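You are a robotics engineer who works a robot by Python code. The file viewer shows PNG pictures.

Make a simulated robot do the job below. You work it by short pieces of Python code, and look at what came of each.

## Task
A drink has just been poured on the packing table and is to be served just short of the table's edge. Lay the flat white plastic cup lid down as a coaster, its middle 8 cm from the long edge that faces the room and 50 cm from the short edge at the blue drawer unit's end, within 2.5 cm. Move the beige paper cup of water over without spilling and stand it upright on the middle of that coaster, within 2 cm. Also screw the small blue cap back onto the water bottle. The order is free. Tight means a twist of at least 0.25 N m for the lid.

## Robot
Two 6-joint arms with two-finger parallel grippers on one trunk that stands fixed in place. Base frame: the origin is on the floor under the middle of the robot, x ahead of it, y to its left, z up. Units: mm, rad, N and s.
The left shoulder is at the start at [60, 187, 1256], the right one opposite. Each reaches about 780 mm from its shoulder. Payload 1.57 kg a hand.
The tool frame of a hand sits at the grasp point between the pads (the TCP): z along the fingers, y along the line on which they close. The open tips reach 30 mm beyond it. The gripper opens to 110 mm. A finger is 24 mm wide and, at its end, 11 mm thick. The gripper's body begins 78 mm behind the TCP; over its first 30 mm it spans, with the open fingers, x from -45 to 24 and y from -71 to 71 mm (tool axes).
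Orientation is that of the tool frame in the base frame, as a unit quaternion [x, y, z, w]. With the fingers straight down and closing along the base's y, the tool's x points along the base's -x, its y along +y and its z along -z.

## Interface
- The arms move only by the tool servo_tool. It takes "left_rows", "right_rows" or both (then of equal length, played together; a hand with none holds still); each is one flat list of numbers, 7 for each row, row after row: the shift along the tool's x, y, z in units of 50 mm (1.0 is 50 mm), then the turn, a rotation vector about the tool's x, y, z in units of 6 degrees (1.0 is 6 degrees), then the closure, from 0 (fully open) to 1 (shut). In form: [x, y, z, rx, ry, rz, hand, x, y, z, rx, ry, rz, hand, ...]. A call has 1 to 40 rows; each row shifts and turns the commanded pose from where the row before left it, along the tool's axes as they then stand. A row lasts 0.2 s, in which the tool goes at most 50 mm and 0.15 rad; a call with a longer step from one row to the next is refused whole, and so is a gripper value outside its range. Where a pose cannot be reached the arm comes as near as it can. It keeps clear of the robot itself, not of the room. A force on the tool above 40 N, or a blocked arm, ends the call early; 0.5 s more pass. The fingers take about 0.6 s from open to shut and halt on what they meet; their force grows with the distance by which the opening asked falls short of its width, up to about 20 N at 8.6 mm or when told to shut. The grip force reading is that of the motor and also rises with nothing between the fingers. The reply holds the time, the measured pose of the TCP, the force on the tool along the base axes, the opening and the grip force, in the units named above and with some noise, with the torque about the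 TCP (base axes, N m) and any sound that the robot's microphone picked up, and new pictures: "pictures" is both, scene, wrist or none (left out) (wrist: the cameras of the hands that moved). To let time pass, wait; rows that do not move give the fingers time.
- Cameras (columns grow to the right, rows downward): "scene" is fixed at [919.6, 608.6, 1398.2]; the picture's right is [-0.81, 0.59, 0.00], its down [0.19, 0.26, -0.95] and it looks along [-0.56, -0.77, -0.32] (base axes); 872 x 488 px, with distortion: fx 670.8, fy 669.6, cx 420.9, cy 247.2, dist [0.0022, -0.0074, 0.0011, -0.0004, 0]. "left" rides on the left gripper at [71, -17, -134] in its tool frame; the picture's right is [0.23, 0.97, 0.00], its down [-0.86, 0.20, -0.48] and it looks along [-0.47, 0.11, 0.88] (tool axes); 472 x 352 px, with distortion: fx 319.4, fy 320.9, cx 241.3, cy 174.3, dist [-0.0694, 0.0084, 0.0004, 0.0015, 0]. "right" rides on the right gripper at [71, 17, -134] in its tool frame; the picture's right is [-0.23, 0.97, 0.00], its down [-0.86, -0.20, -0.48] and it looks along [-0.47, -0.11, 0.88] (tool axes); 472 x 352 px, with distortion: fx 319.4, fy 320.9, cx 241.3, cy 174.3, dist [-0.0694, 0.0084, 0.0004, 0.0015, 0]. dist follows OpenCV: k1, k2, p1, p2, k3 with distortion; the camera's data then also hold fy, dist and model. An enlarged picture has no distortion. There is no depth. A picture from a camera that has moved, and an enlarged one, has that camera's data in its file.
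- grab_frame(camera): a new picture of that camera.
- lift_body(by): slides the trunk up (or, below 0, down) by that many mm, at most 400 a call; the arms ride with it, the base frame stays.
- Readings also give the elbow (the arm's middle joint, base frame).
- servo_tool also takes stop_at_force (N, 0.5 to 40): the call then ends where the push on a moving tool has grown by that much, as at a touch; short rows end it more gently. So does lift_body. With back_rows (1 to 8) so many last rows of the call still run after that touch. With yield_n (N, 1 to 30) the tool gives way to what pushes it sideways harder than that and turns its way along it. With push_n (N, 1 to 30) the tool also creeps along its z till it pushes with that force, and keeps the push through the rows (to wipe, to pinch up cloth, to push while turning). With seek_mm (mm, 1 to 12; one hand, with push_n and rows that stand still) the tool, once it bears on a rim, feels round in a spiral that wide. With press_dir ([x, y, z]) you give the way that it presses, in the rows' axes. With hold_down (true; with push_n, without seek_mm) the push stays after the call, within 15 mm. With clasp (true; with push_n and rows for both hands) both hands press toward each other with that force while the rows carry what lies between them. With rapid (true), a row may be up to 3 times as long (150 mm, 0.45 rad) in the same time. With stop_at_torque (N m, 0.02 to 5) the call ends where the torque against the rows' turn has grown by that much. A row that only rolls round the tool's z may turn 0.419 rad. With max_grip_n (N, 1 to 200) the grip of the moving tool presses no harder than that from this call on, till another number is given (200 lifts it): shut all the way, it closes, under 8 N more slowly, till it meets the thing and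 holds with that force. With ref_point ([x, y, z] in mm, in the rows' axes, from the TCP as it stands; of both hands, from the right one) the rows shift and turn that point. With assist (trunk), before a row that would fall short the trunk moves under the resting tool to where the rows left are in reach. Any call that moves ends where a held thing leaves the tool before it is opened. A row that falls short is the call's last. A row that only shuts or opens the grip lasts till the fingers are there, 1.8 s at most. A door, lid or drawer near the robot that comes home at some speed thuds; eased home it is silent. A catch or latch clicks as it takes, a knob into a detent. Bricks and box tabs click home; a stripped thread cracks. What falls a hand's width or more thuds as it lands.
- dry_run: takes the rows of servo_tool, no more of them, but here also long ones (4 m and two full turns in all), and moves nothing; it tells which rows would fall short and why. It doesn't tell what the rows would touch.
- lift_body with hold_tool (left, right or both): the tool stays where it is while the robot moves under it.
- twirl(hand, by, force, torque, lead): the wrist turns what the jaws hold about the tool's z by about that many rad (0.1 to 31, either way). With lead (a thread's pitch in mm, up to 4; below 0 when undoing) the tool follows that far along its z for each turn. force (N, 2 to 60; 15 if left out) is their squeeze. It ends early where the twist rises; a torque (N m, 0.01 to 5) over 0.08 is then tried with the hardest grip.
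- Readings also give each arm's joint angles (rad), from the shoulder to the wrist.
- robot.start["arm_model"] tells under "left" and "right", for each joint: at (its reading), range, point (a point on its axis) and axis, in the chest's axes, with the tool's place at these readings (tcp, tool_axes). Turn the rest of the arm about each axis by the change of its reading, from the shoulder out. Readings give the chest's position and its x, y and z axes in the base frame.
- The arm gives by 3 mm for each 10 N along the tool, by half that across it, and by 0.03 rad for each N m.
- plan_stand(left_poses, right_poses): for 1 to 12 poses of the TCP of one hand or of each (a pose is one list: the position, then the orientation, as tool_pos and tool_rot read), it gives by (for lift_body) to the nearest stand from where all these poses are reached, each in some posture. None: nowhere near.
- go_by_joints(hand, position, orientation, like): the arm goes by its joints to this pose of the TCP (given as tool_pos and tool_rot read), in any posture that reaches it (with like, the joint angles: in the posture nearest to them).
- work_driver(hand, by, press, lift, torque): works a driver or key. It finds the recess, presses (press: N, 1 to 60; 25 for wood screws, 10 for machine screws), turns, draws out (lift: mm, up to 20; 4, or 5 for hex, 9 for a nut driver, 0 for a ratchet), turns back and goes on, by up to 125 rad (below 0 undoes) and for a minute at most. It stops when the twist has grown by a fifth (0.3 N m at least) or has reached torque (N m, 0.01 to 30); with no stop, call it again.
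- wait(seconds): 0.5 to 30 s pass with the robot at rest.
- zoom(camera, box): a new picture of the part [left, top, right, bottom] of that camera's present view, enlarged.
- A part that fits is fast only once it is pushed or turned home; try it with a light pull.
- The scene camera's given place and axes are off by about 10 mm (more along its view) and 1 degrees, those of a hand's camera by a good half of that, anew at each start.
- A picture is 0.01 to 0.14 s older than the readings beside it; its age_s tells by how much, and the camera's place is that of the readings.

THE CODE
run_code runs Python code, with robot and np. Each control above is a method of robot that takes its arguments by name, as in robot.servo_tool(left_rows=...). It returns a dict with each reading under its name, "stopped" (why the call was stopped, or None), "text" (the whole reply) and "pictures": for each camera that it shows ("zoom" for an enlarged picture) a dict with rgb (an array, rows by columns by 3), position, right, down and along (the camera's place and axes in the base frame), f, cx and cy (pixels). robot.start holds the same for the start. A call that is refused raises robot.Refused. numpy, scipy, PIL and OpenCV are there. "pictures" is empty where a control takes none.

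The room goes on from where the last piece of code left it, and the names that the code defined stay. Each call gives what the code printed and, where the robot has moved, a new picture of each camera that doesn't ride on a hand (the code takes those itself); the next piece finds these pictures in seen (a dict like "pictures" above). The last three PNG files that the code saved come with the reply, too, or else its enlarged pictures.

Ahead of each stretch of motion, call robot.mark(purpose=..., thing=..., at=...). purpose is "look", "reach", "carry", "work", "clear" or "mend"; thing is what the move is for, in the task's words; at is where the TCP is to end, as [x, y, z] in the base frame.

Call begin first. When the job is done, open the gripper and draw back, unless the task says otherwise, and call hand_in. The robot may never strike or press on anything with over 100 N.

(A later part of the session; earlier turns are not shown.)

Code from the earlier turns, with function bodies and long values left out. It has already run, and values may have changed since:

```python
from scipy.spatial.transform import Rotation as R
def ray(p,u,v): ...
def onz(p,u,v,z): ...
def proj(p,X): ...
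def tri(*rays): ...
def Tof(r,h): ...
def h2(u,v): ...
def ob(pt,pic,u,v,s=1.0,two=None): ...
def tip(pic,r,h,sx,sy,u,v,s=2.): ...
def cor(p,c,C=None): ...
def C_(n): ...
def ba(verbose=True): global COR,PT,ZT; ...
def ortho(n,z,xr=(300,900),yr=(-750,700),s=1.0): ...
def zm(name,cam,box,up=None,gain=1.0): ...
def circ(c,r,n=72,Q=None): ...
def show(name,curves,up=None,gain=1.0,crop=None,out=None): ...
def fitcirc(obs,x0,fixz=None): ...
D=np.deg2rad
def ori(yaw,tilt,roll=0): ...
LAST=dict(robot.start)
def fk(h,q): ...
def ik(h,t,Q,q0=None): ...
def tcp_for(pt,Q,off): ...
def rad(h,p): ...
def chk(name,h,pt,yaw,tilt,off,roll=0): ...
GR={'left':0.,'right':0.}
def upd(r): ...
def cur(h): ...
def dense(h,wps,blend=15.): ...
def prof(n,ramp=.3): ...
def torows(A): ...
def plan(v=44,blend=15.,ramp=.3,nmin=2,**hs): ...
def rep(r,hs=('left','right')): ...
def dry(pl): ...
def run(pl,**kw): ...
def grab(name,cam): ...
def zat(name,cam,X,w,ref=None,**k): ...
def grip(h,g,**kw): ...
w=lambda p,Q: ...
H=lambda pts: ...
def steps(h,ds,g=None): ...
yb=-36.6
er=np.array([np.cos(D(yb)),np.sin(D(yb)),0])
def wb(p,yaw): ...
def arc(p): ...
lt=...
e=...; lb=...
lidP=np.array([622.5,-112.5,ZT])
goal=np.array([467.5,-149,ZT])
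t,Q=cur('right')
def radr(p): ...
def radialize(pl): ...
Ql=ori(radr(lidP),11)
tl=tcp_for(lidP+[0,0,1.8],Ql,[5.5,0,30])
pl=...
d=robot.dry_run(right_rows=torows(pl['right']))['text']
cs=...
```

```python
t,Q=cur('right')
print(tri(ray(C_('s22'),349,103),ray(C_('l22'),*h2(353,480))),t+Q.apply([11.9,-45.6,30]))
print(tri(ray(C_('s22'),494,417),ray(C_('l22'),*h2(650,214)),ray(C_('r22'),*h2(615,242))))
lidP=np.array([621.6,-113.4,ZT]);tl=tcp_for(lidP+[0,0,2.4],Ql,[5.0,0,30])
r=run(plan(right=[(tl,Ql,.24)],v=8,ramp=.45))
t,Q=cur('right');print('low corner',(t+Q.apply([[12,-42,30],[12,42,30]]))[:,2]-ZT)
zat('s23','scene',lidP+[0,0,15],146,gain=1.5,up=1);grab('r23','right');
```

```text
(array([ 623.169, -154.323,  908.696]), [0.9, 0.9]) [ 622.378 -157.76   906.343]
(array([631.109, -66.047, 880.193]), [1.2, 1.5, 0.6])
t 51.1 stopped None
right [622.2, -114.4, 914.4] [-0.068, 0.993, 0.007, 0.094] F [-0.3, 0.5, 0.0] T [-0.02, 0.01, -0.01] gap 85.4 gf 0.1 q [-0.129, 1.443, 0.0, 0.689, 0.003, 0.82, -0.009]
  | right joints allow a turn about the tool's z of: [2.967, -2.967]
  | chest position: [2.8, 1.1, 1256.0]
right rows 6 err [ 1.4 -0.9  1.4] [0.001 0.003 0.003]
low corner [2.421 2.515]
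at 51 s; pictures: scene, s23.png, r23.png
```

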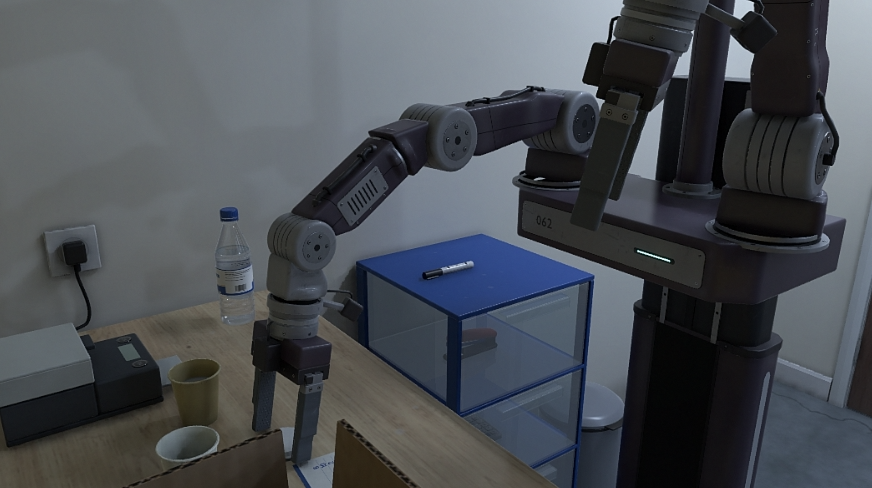

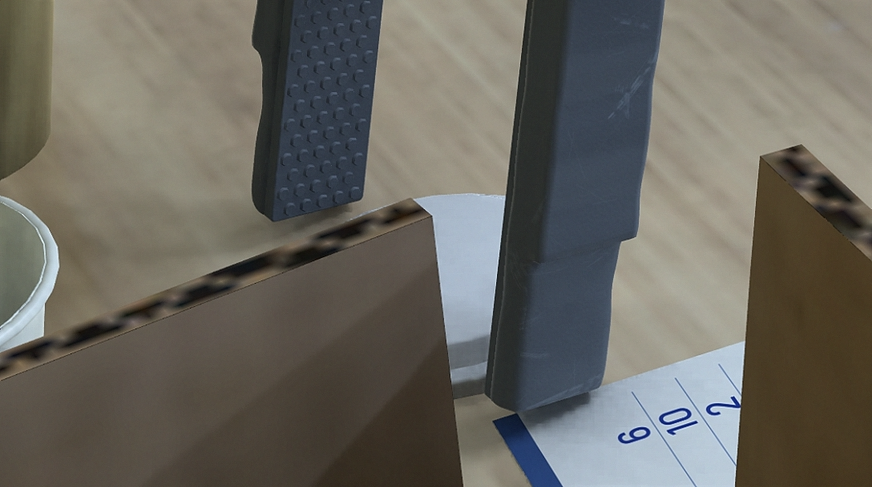

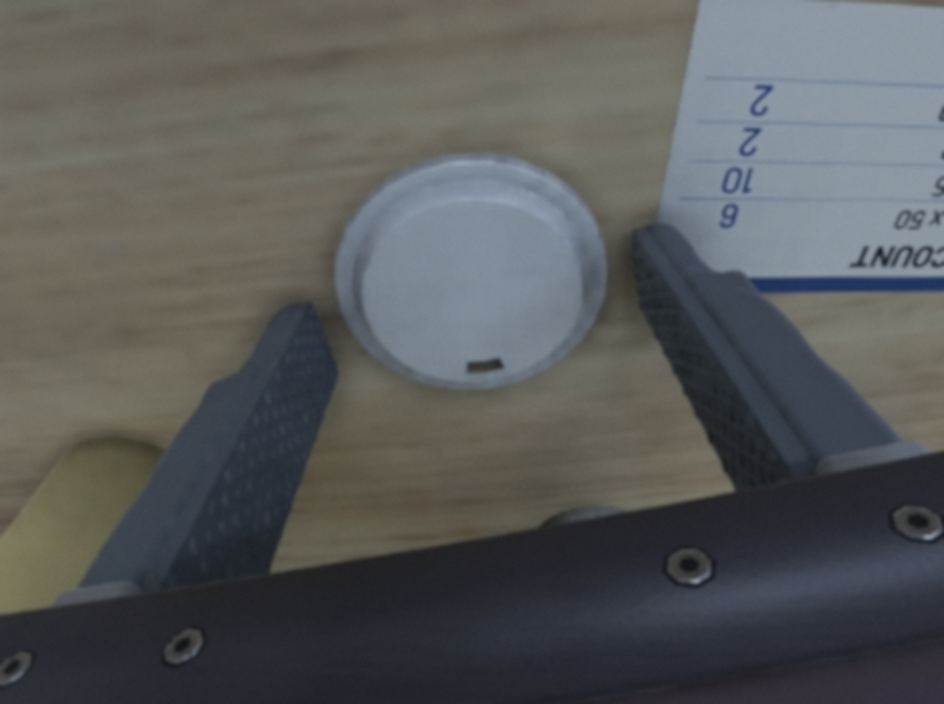

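```python
r=run(steps('right',[[-.7,0,-1.0],[-.7,0,-.8],[-.3,0,-.6]],g=.28),stop_at_force=2)
t,Q=cur('right');print('low corner',(t+Q.apply([[12,-42,30],[12,42,30]]))[:,2]-ZT)
r=grip('right',1,max_grip_n=6)
zat('s24','scene',lidP+[0,0,15],146,gain=1.5,up=1);grab('r24','right');
```

```text
t 52.7 stopped stopped in row 3 (right hand): the force on the tool changed by as much as was asked; the commanded pose now lies on the row's line, as far along as the tool got
right [619.1, -113.5, 912.2] [-0.064, 0.994, 0.007, 0.093] F [0.7, -0.3, 0.8] T [0.04, 0.01, 0.0] gap 79.7 gf 0.1 q [-0.131, 1.44, 0.0, 0.705, 0.002, 0.808, 0.002]
  | right joints allow a turn about the tool's z of: [2.967, -2.967]
  | chest position: [2.7, 1.1, 1255.9]
  | stopped in row 3 (right hand): the force on the tool changed by as much as was asked; the commanded pose now lies on the row's line, as far along as the tool got
right rows 3 err [-1.4  0.9  0.2] [ 0.001  0.002 -0.008]
low corner [0.196 0.365]
t 53.9 stopped None
right [619.3, -113.5, 912.3] [-0.063, 0.994, 0.006, 0.093] F [-0.2, 0.6, -0.5] T [-0.01, -0.03, 0.03] gap 70.4 gf 5.4 q [-0.131, 1.442, 0.0, 0.698, -0.002, 0.813, 0.003]
  | right joints allow a turn about the tool's z of: [2.967, -2.967]
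  | chest position: [2.5, 1.2, 1256.0]
at 54 s; pictures: scene, s24.png, r24.png
```

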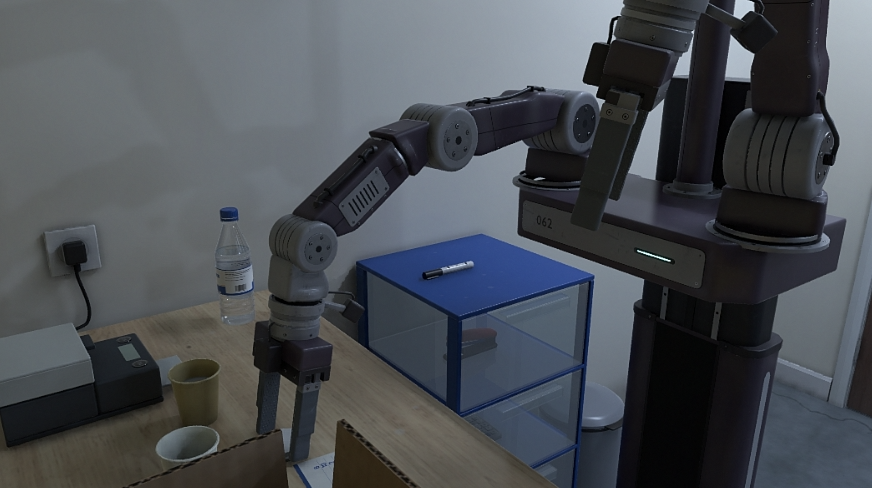

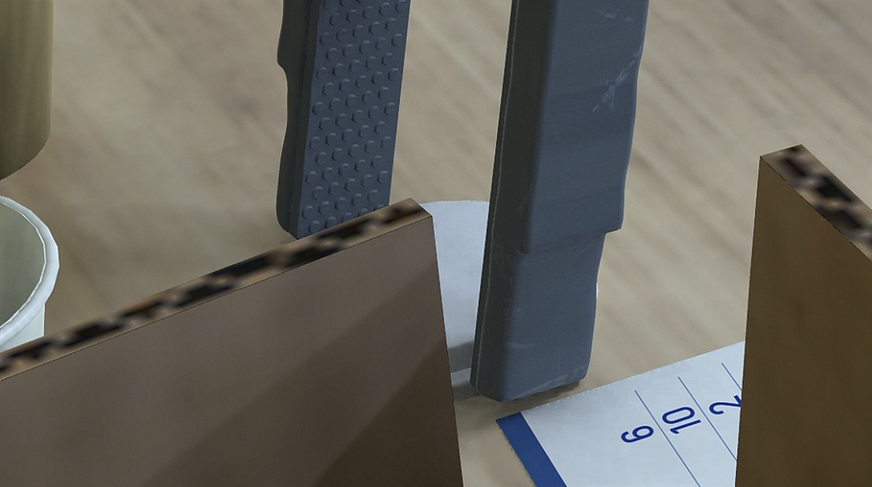

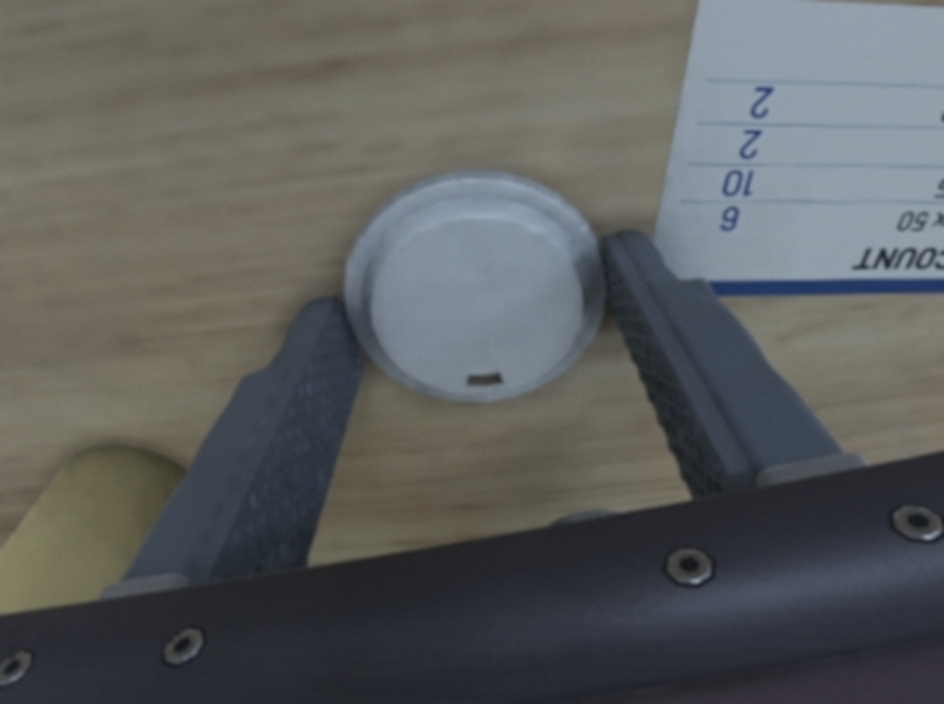

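```python
lt,e=fitcirc([('r24',[(371,300),(582,290),(478,215),(480,394)])],[622,-113,890,28],fixz=ZT+10);print(lt,e)
tG,QG=cur('right');lidOff=QG.inv().apply(np.array([lt[0],lt[1],ZT])-tG);print(lidOff)
Qg=R.from_euler('z',D(radr(goal)-radr(tG)))*QG;tgl=tcp_for(goal,Qg,lidOff)
pl=radialize(plan(right=[(tG+[-3,0,32],QG),(tgl+[3,0,32],Qg),(tgl+[0,0,5],Qg)],v=30,blend=9,ramp=.4))
d=robot.dry_run(right_rows=torows(pl['right']))['text'];print(d)
if 'every row is in reach' in d:
    robot.mark(purpose='carry',thing='flat white plastic cup lid',at=tgl.tolist())
    run(pl)
    grab('r25','right');zat('s25','scene',goal+[0,0,15],146,gain=1.5,up=1)
```

```text
[ 622.94 -111.92  890.21   27.9 ] [ 0.6  0.7 -0.8 -0.8]
[ 2.208  1.101 32.237]
every row is in reach
t 56.6 stopped None
right [463.7, -151.9, 916.4] [-0.046, 0.995, 0.003, 0.093] F [0.0, 0.0, 0.6] T [0.01, 0.0, 0.0] gap 68.8 gf 4.5 q [-0.089, 0.977, 0.0, 1.878, 0.0, 0.099, -0.003]
  | right joints allow a turn about the tool's z of: [3.142, -3.142]
  | chest position: [2.9, -0.2, 1254.9]
right rows 12 err [-0.1 -1.5 -0.9] [-0.003  0.     0.004]
at 57 s; pictures: scene, r25.png, s25.png
```

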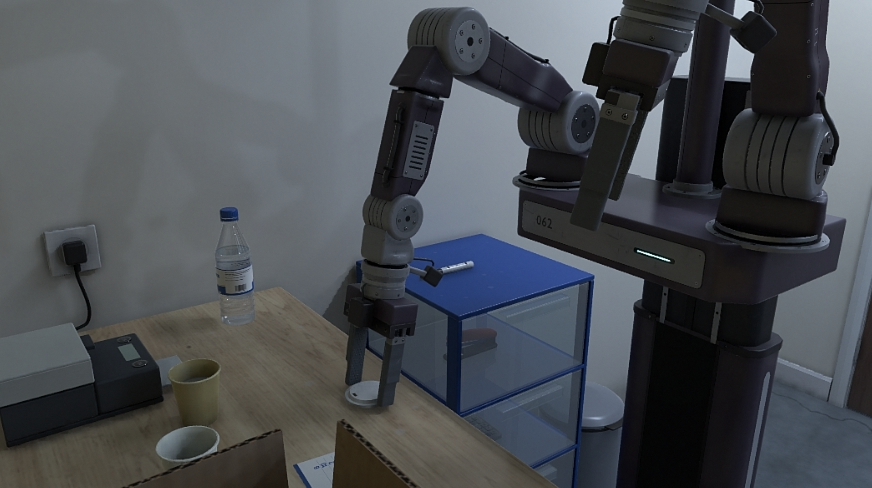

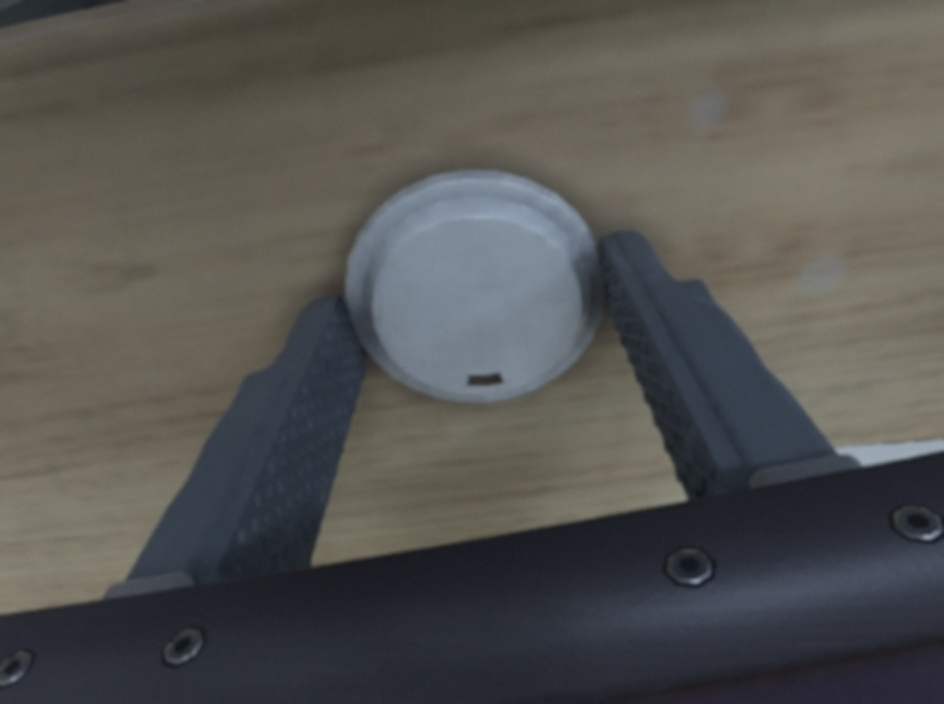

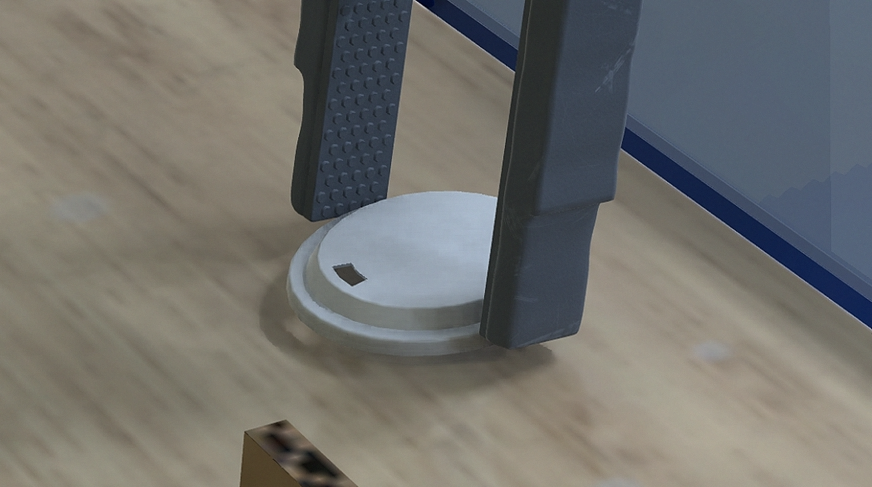

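```python
r=run(steps('right',[[0,.5,-1.6],[0,.5,-1.3],[0,0,-.9]]))
robot.mark(purpose='clear',thing='flat white plastic cup lid',at=(cur('right')[0]+[0,0,40]).tolist())
r=grip('right',.15)
grab('r26','right');zat('s26','scene',goal+[0,0,15],146,gain=1.5,up=1)
zat('s27','scene',[691,-241,920],150,gain=1.6,up=2);
```

```text
t 57.4 stopped None
right [463.2, -149.5, 915.0] [-0.046, 0.995, 0.004, 0.093] F [0.2, -0.5, -0.2] T [-0.01, 0.01, 0.0] gap 68.8 gf 4.1 q [-0.093, 0.988, 0.0, 1.871, -0.007, 0.096, 0.007]
  | right joints allow a turn about the tool's z of: [3.142, -3.142]
  | chest position: [3.0, -0.2, 1254.9]
right rows 3 err [-0.5  1.4  2.4] [0.002 0.    0.   ]
t 58.0 stopped None
right [462.8, -149.5, 915.3] [-0.046, 0.995, 0.004, 0.093] F [-0.5, -0.1, 0.2] T [-0.02, 0.02, -0.01] gap 93.9 gf 0.1 q [-0.093, 0.986, 0.0, 1.873, -0.007, 0.098, 0.007]
  | right joints allow a turn about the tool's z of: [3.142, -3.142]
  | chest position: [3.0, -0.2, 1254.9]
at 58 s; pictures: scene, r26.png, s26.png, s27.png
```

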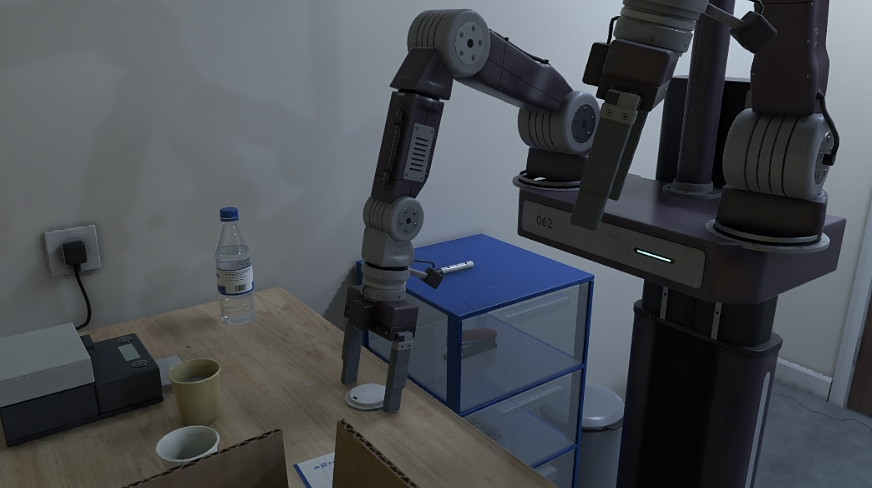

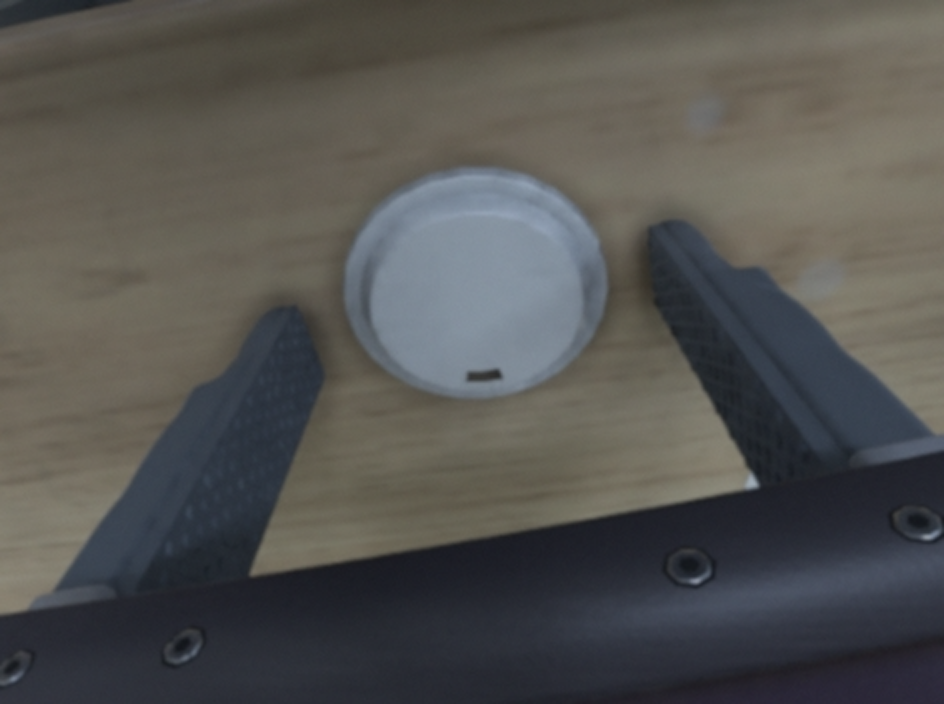

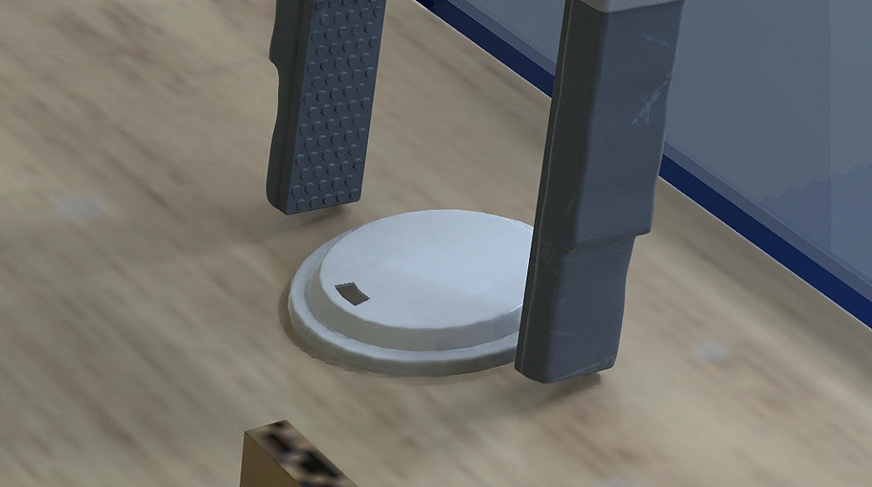

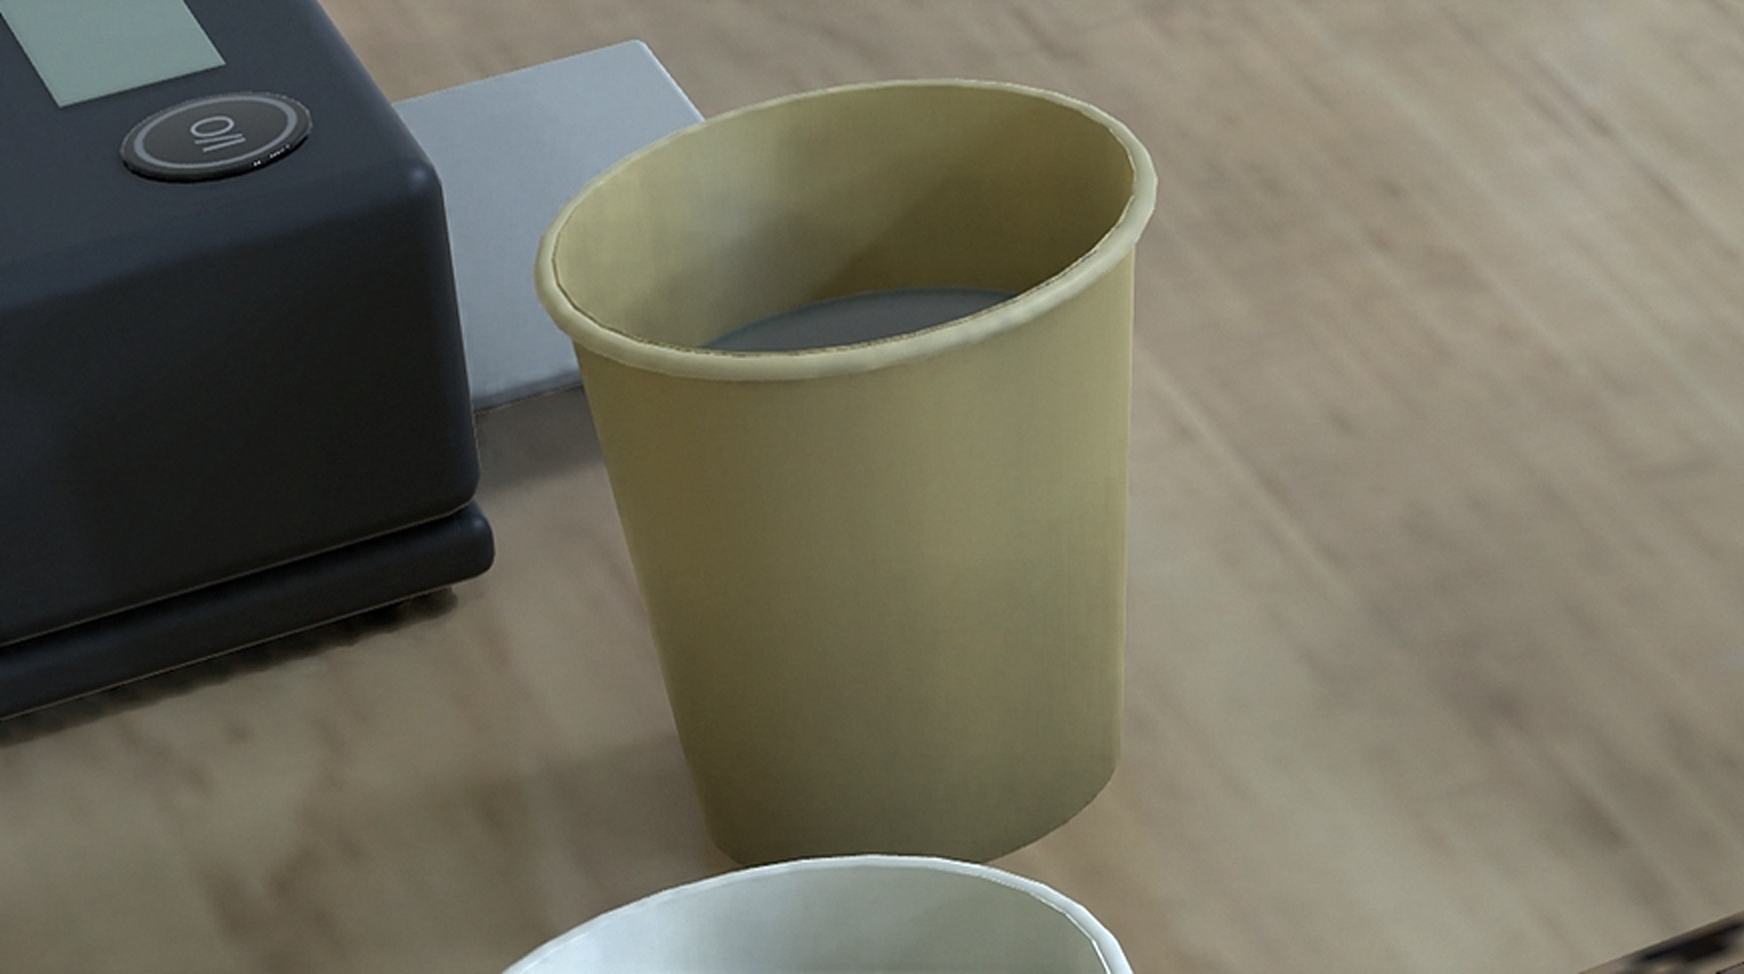

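```python
lt,e=fitcirc([('r26',[(369,298),(583,288),(478,211),(480,390)]),('s26',[(320,275),(440,209),(420,329),(500,313),(350,230)])],[467,-149,890,28]);print('lid top',lt,e)
rim,e=fitcirc([('s27',H([(534,275),(1158,185),(920,79),(770,381),(620,158),(1060,305)])),('r3',[(379,600),(591,575),(490,506),(420,531),(560,523),(400,647)])],[693,-243,955,34]);print('rim',rim,e)
cbs,e=fitcirc([('s27',H([(712,840),(1118,770),(1000,858),(1070,822)])),('r3',[(430,402),(385,425),(480,415)]),('r23',[(115,438),(75,450),(155,447)]),('r4',[(820,376),(770,395),(860,392)])],[693,-243,880,25],fixz=ZT);print('base',cbs,e)
cupP=np.array([rim[0],rim[1],ZT]);lidT=np.array([lt[0],lt[1],ZT+10])
show('s27',[circ(rim[:3],rim[3]),circ(cupP,24.8),circ(cupP+[0,0,48],29.6)],up=1,gain=1.6)
for tlt in (34,38,42):
    chk('cup','right',cupP+[0,0,45],radr(cupP),tlt,[0,0,15]);chk('dest','right',lidT+[0,0,45],radr(lidT),tlt,[0,0,15]);chk('dest+','right',lidT+[0,0,75],radr(lidT),tlt,[0,0,15])
```

```text
lid top [ 467.65 -149.3   888.8    28.65] [ 0.3 -0.5 -1.1 -0.1  0.4  0.7 -1.4  1.8 -0.7]
rim [ 690.27 -241.04  955.11   35.6 ] [ 2.3  1.2 -2.1 -2.9 -2.2 -1.7  0.3  0.4  0.7  0.7  1.3 -0.8]
base [ 690.24 -240.55  880.21   24.2 ] [-0.2 -0.9  1.1  0.4  0.5  0.9  1.4 -0.9 -0.  -0.2  0.   0.5 -1.5]
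cup -4.9 [ 682. -240.  938.] [ 0.085  1.32   0.     1.037  0.001  0.19  -0.001] 0.0
dest 5.4 [ 459. -150.  948.] [-0.094  0.918  0.     2.293 -0.    -0.664  0.   ] 0.0
dest+ 5.4 [ 459. -150.  978.] [-0.094  0.8    0.     2.336 -0.    -0.588  0.   ] 0.0
cup -4.9 [ 681. -240.  937.] [ 0.085  1.3    0.     1.142  0.006  0.036 -0.006] 0.0
dest 5.4 [ 458. -150.  947.] [-0.094  0.959  0.     2.333 -0.    -0.814  0.   ] 0.0
dest+ 5.4 [ 458. -150.  977.] [-0.094  0.837  0.     2.382 -0.    -0.741  0.   ] 0.0
cup -4.9 [ 680. -240.  936.] [ 0.085  1.293  0.     1.225 -0.002 -0.11   0.002] 0.0
dest 5.4 [ 458. -150.  946.] [-0.094  1.007  0.     2.362 -0.    -0.96   0.   ] 0.5
dest+ 5.4 [ 458. -150.  976.] [-0.094  0.885  0.     2.419 -0.    -0.895  0.   ] 0.0
at 58 s; pictures: s27.png
```

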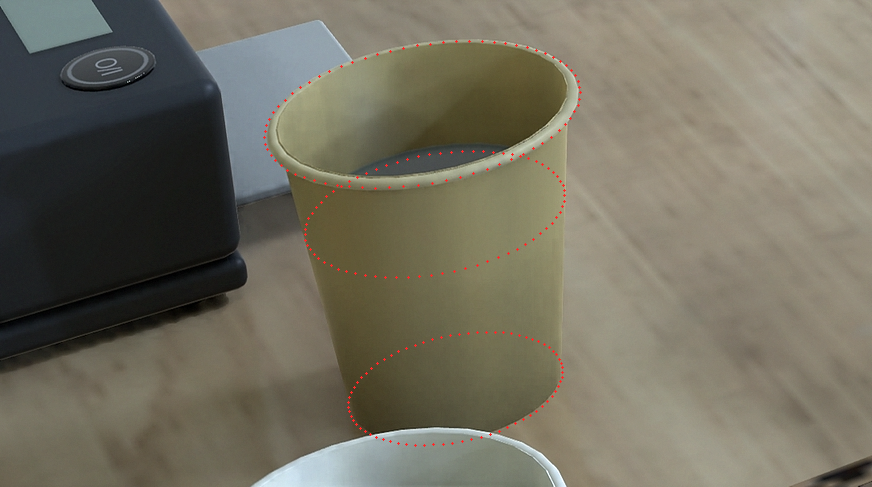

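```python
cupP=np.array([690.3,-240.8,ZT]);Qk=ori(radr(cupP),37);tk=tcp_for(cupP+[0,0,45],Qk,[-12,0,10])
t,Q=cur('right')
pl=radialize(plan(right=[(t+[3,0,50],Q,.15),(tk+Qk.apply([0,0,-45])+[-55,4,0],Qk,.12),(tk,Qk,.16)],v=38,blend=12,ramp=.35))
d=robot.dry_run(right_rows=torows(pl['right']))['text'];print(d)
def cupclear(a):
    Qa=R.from_quat(a[3:7]);g=55*(1-a[7])
    p=a[:3]+Qa.apply([[x,s*(g+w),z] for x in (-12,0,12) for s in (1,-1) for w in (0,11) for z in np.arange(-78,31,4)])-cupP
    h=np.clip(p[:,2],0,76);rr=np.where(h>70,35.5,24.3+.11*h)
    return np.hypot(np.maximum(np.hypot(p[:,0],p[:,1])-rr,0),p[:,2]-h).min()
cl=[round(cupclear(a)) for a in pl['right']];print(cl)
if 'every row is in reach' in d and min(cl)>9:
    robot.mark(purpose='reach',thing='beige paper cup of water',at=tk.tolist())
    run(pl)
    grab('r28','right');zat('s28','scene',cupP+[0,0,45],190,gain=1.6,up=1)
    show('r28',[circ(cupP,24.3),circ(cupP+[0,0,75],35.2)],gain=1.2)
    t,Q=cur('right');print(Q.inv().apply(cupP+[0,0,45]-t))
```

```text
every row is in reach
[183, 182, 180, 172, 149, 120, 92, 67, 46, 25, 18, 16, 15]
t 60.7 stopped None
right [676.5, -240.8, 923.8] [0.042, 0.948, -0.013, 0.316] F [-0.1, 0.7, 0.4] T [-0.02, 0.0, 0.02] gap 93.9 gf 0.1 q [0.084, 1.325, 0.0, 1.126, -0.002, 0.044, 0.003]
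  | right joints allow a turn about the tool's z of: [3.491, -3.491]
  | chest position: [2.1, 0.2, 1254.9]
right rows 12 err [ 1.7 -1.3 -2.2] [ 0.002  0.002 -0.003]
[-11.844   1.214   7.118]
at 61 s; pictures: scene, s28.png, r28.png
```

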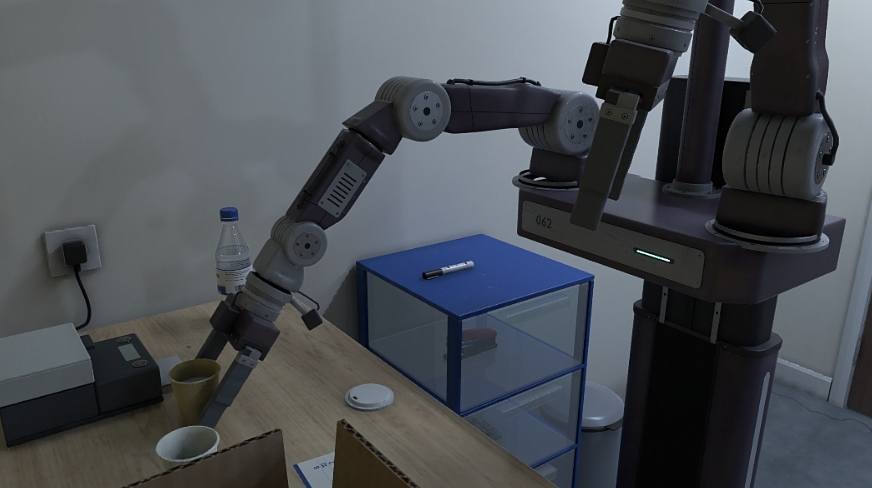

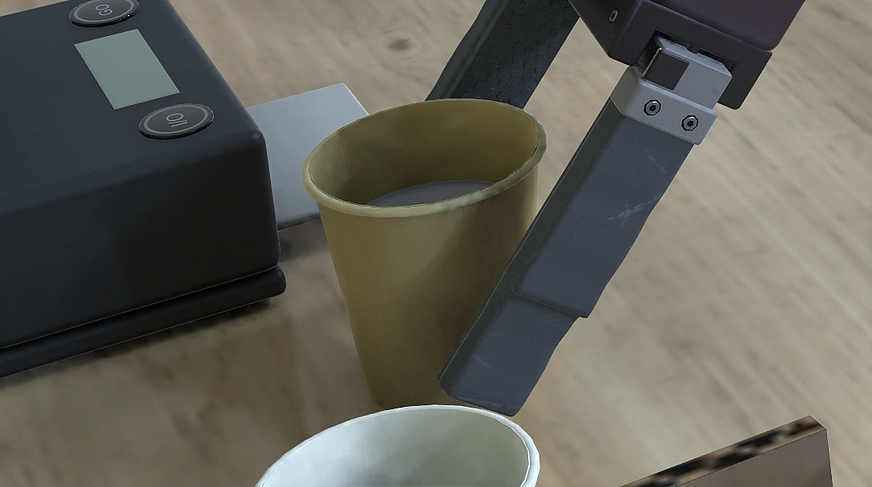

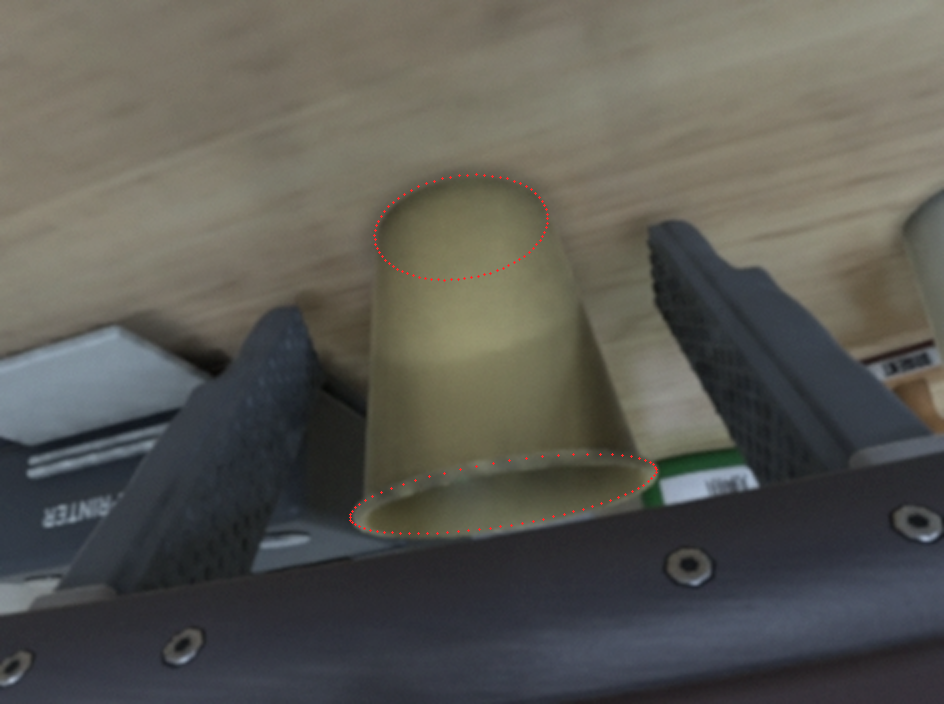

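```python
r=grip('right',1,max_grip_n=4)
grab('r29','right');zat('s29','scene',cupP+[0,0,45],190,gain=1.6,up=1)
cs=[circ(cupP,24.3),circ(cupP+[0,0,75],35.2)]
show('r29',cs,gain=1.2);show('s29',cs,gain=1.6);
```

```text
t 64.1 stopped None
right [676.3, -240.6, 923.5] [0.041, 0.947, -0.013, 0.318] F [-0.1, -0.5, 0.7] T [0.0, -0.02, 0.01] gap 56.5 gf 2.0 q [0.084, 1.325, 0.0, 1.133, -0.021, 0.035, 0.021]
  | right joints allow a turn about the tool's z of: [3.491, -3.491]
  | chest position: [2.0, 0.2, 1254.9]
at 64 s; pictures: scene, r29.png, s29.png
```

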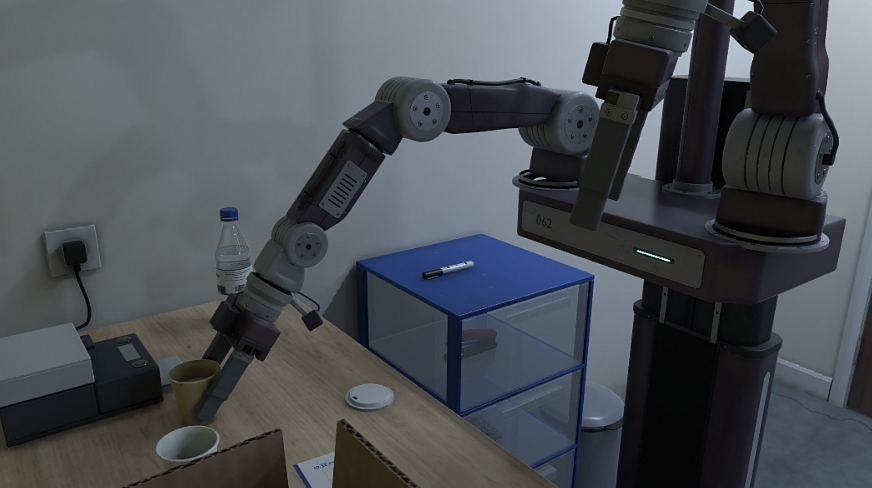

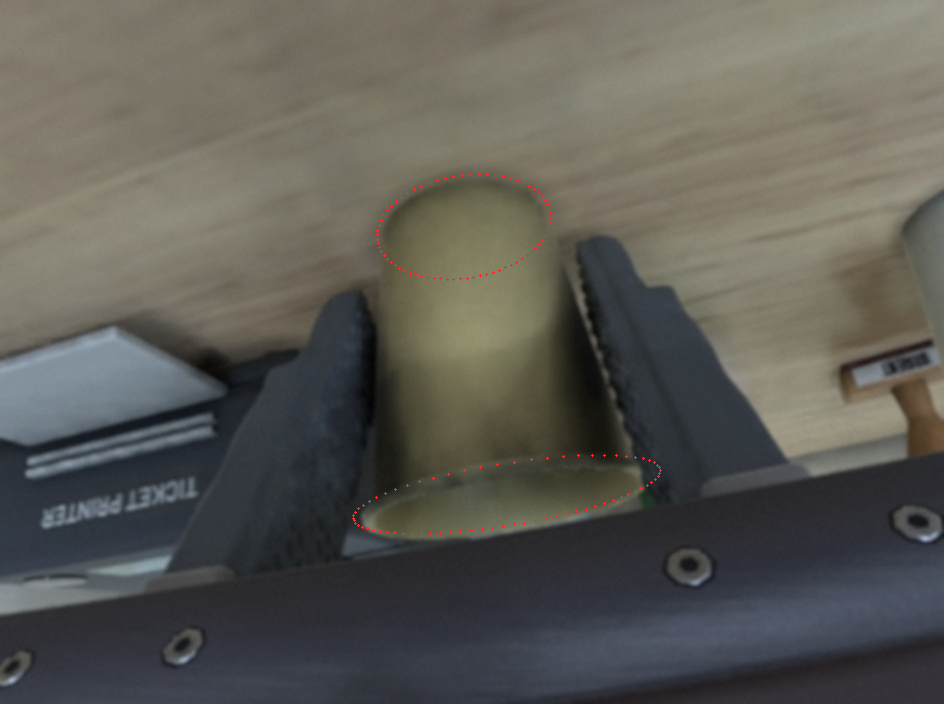

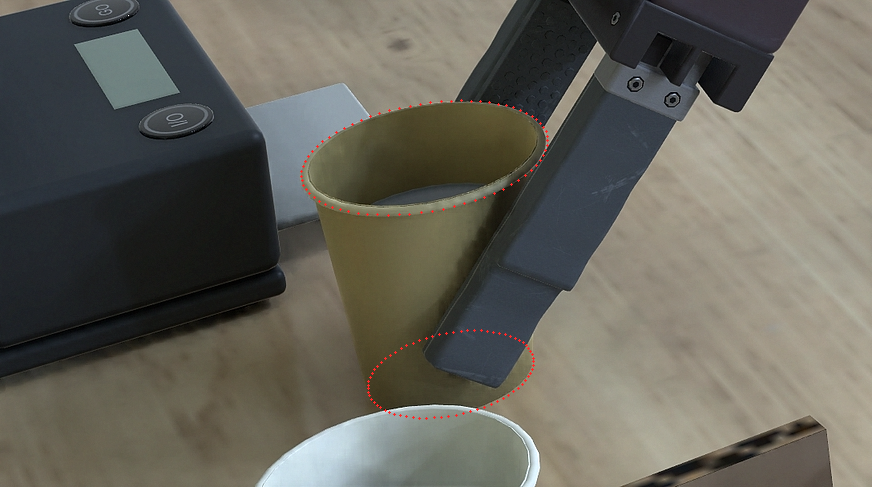

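```python
tK,QK=cur('right');cupOff=QK.inv().apply(cupP+[.6,0,0]-tK);print(cupOff)
lidT=np.array([467.7,-149.2,ZT+9.3])
Qd=R.from_euler('z',D(radr(lidT)-radr(tK)))*QK;td=tcp_for(lidT,Qd,cupOff)
robot.mark(purpose='carry',thing='beige paper cup of water',at=td.tolist())
r=run(steps('right',[[0,0,.3],[0,0,1],[0,0,2.5],[0,0,3.5],[0,0,2.5],[0,0,1]]))
t,Q=cur('right');cbp=t+Q.apply(cupOff);print(cbp)
grab('r30','right');zat('s30','scene',cupP+[0,0,50],190,gain=1.6,up=1)
cs=[circ(cbp,24.3),circ(cbp+[0,0,75],35.2)]
show('r30',cs,gain=1.2);show('s30',cs,gain=1.6);
```

```text
[14.512  0.993 43.306]
t 65.9 stopped None
right [676.4, -239.7, 935.5] [0.042, 0.947, -0.012, 0.317] F [-0.1, 0.5, -0.3] T [0.01, 0.01, 0.01] gap 53.0 gf 1.9 q [0.087, 1.288, 0.0, 1.166, 0.091, 0.038, -0.089]
  | right joints allow a turn about the tool's z of: [3.491, -3.316]
  | chest position: [2.1, 0.1, 1254.9]
right rows 6 err [0.1 0.9 1.2] [ 0.003  0.002 -0.001]
[ 690.922 -239.806  892.187]
at 66 s; pictures: scene, r30.png, s30.png
```

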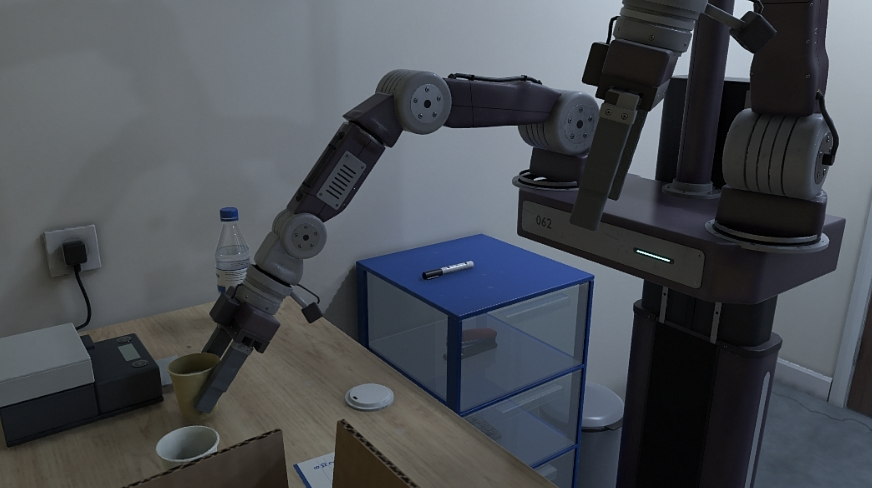

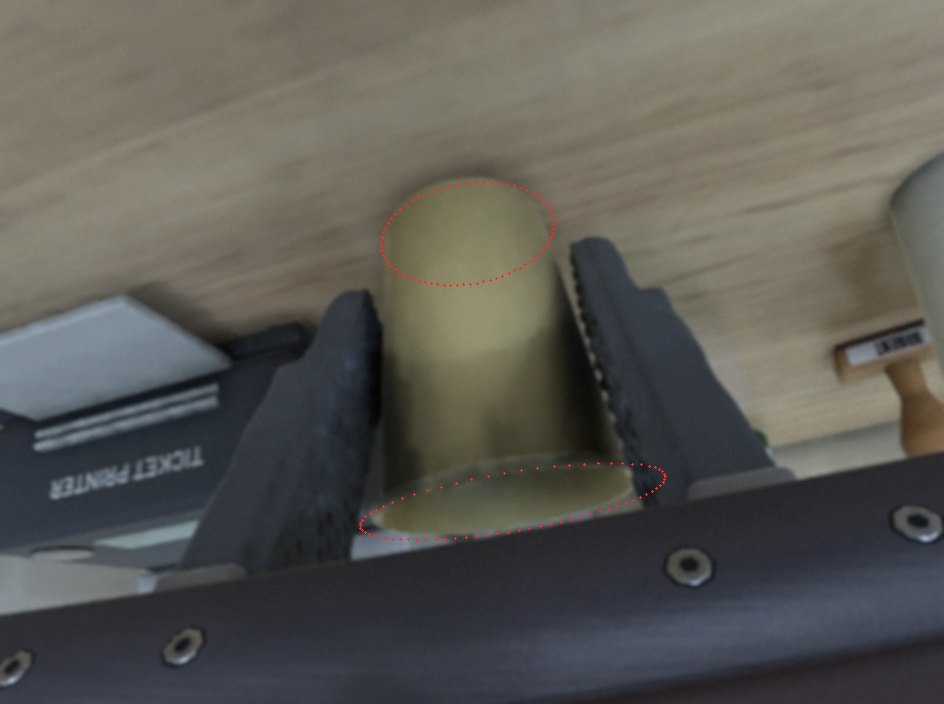

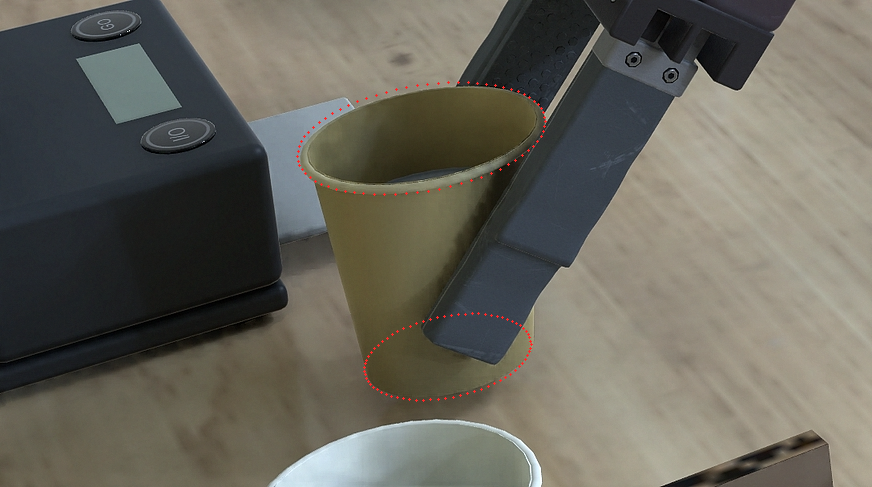

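```python
t,Q=cur('right');GR['right']=.55
pl=radialize(plan(right=[(t+[-30,10,18],Q),(td+[14,-5,21],Qd),(td+[0,0,5],Qd)],v=20,blend=8,ramp=.45))
d=robot.dry_run(right_rows=torows(pl['right']))['text'];print(d)
print(np.array([a[:3]+R.from_quat(a[3:7]).apply(cupOff) for a in pl['right']]).round(0).tolist())
if 'every row is in reach' in d:
    run(pl)
    t,Q=cur('right');cbp=t+Q.apply(cupOff);print(cbp)
    grab('r31','right');zat('s31','scene',lidT+[0,0,35],190,gain=1.6,up=1)
    cs=[circ(cbp,24.3),circ(cbp+[0,0,75],35.2),circ(lidT,28.5)]
    show('r31',cs,gain=1.2);show('s31',cs,gain=1.6);
```

```text
every row is in reach
[[691.0, -240.0, 892.0], [690.0, -240.0, 892.0], [688.0, -239.0, 894.0], [684.0, -238.0, 896.0], [677.0, -235.0, 900.0], [668.0, -232.0, 906.0], [656.0, -228.0, 910.0], [641.0, -221.0, 910.0], [624.0, -214.0, 910.0], [606.0, -207.0, 910.0], [587.0, -199.0, 910.0], [569.0, -191.0, 910.0], [550.0, -184.0, 910.0], [532.0, -176.0, 910.0], [515.0, -169.0, 910.0], [500.0, -162.0, 910.0], [487.0, -157.0, 910.0], [478.0, -153.0, 906.0], [473.0, -151.0, 900.0], [470.0, -150.0, 897.0], [468.0, -149.0, 895.0], [468.0, -149.0, 895.0]]
t 70.2 stopped None
right [452.7, -153.0, 936.8] [-0.045, 0.947, 0.013, 0.319] F [0.6, -1.4, -1.2] T [0.0, -0.01, -0.02] gap 52.6 gf 2.5 q [-0.087, 0.993, 0.0, 2.328, 0.0, -0.829, -0.007]
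  | right joints allow a turn about the tool's z of: [2.967, -2.967]
  | chest position: [1.5, -0.6, 1256.2]
right rows 21 err [-0.6 -1.4 -1. ] [-0.004 -0.002  0.003]
[ 467.199 -150.82   893.534]
at 70 s; pictures: scene, r31.png, s31.png
```

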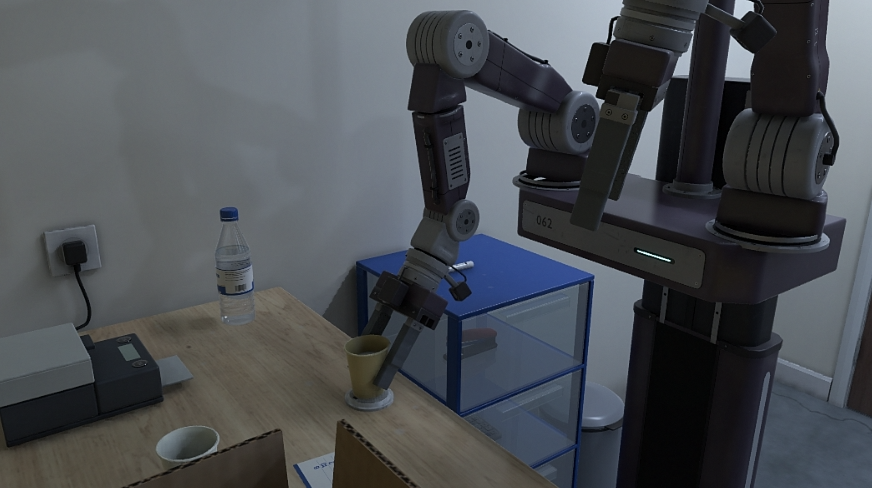

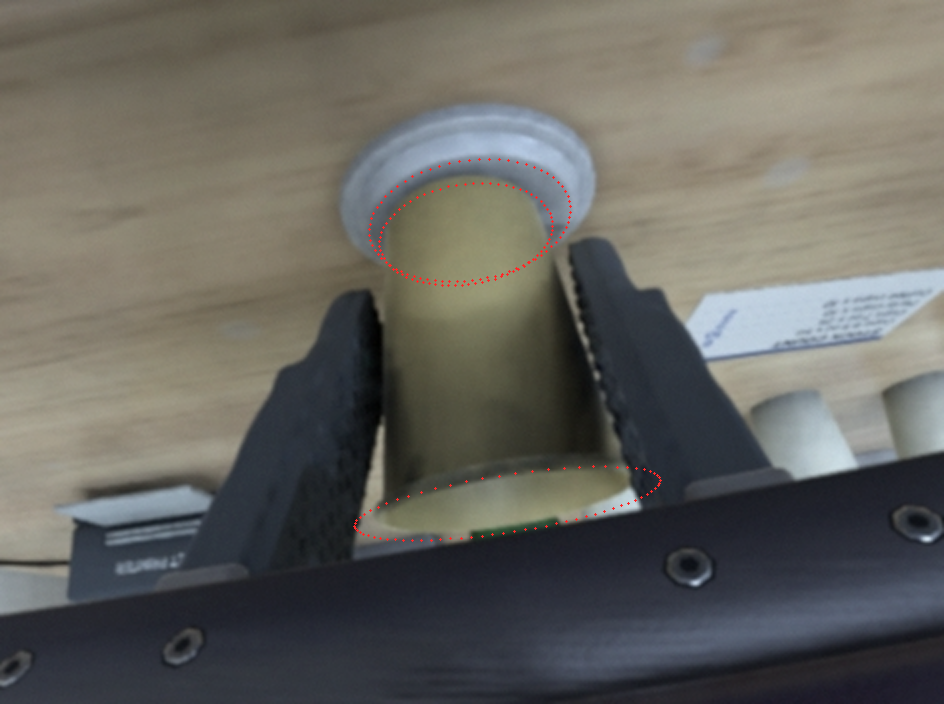

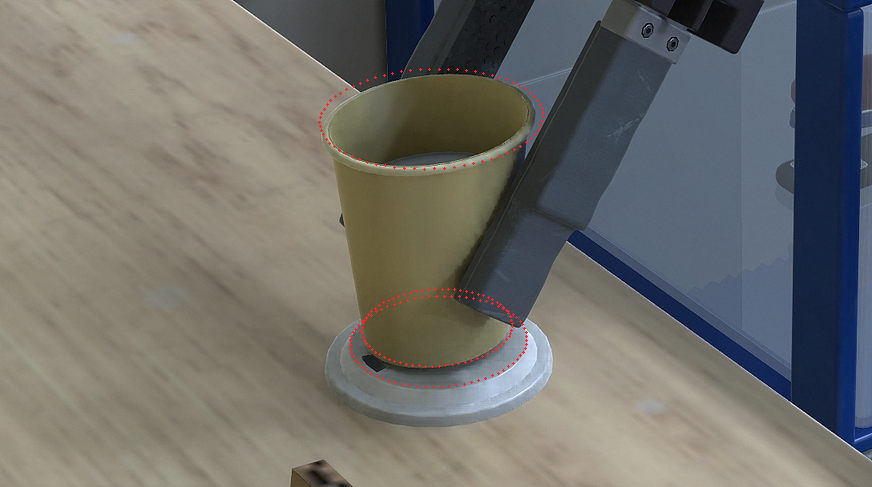

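```python
r=run(steps('right',[[.5,.9,-.9],[.2,.4,-1.2],[0,0,-1.0],[0,0,-.8],[0,0,-.5]]))
t,Q=cur('right');cbp=t+Q.apply(cupOff);print(cbp)
zat('r32','right',lidT,170,gain=1.2);zat('s32','scene',lidT+[0,0,20],146,gain=1.6,up=1);zat('l32','left',lidT+[0,0,20],100,gain=1.2);
```

```text
t 71.7 stopped None
right [452.7, -152.3, 933.1] [-0.044, 0.947, 0.011, 0.319] F [0.1, 0.3, 1.5] T [-0.05, -0.01, 0.01] gap 52.7 gf 2.7 q [-0.091, 1.011, 0.0, 2.318, 0.005, -0.838, -0.007]
  | right joints allow a turn about the tool's z of: [2.967, -2.967]
  | chest position: [1.1, -0.5, 1256.2]
right rows 5 err [-0.7 -0.6  0.7] [-0.003 -0.    -0.003]
[ 467.213 -150.302  889.829]
at 72 s; pictures: scene, r32.png, s32.png, l32.png
```

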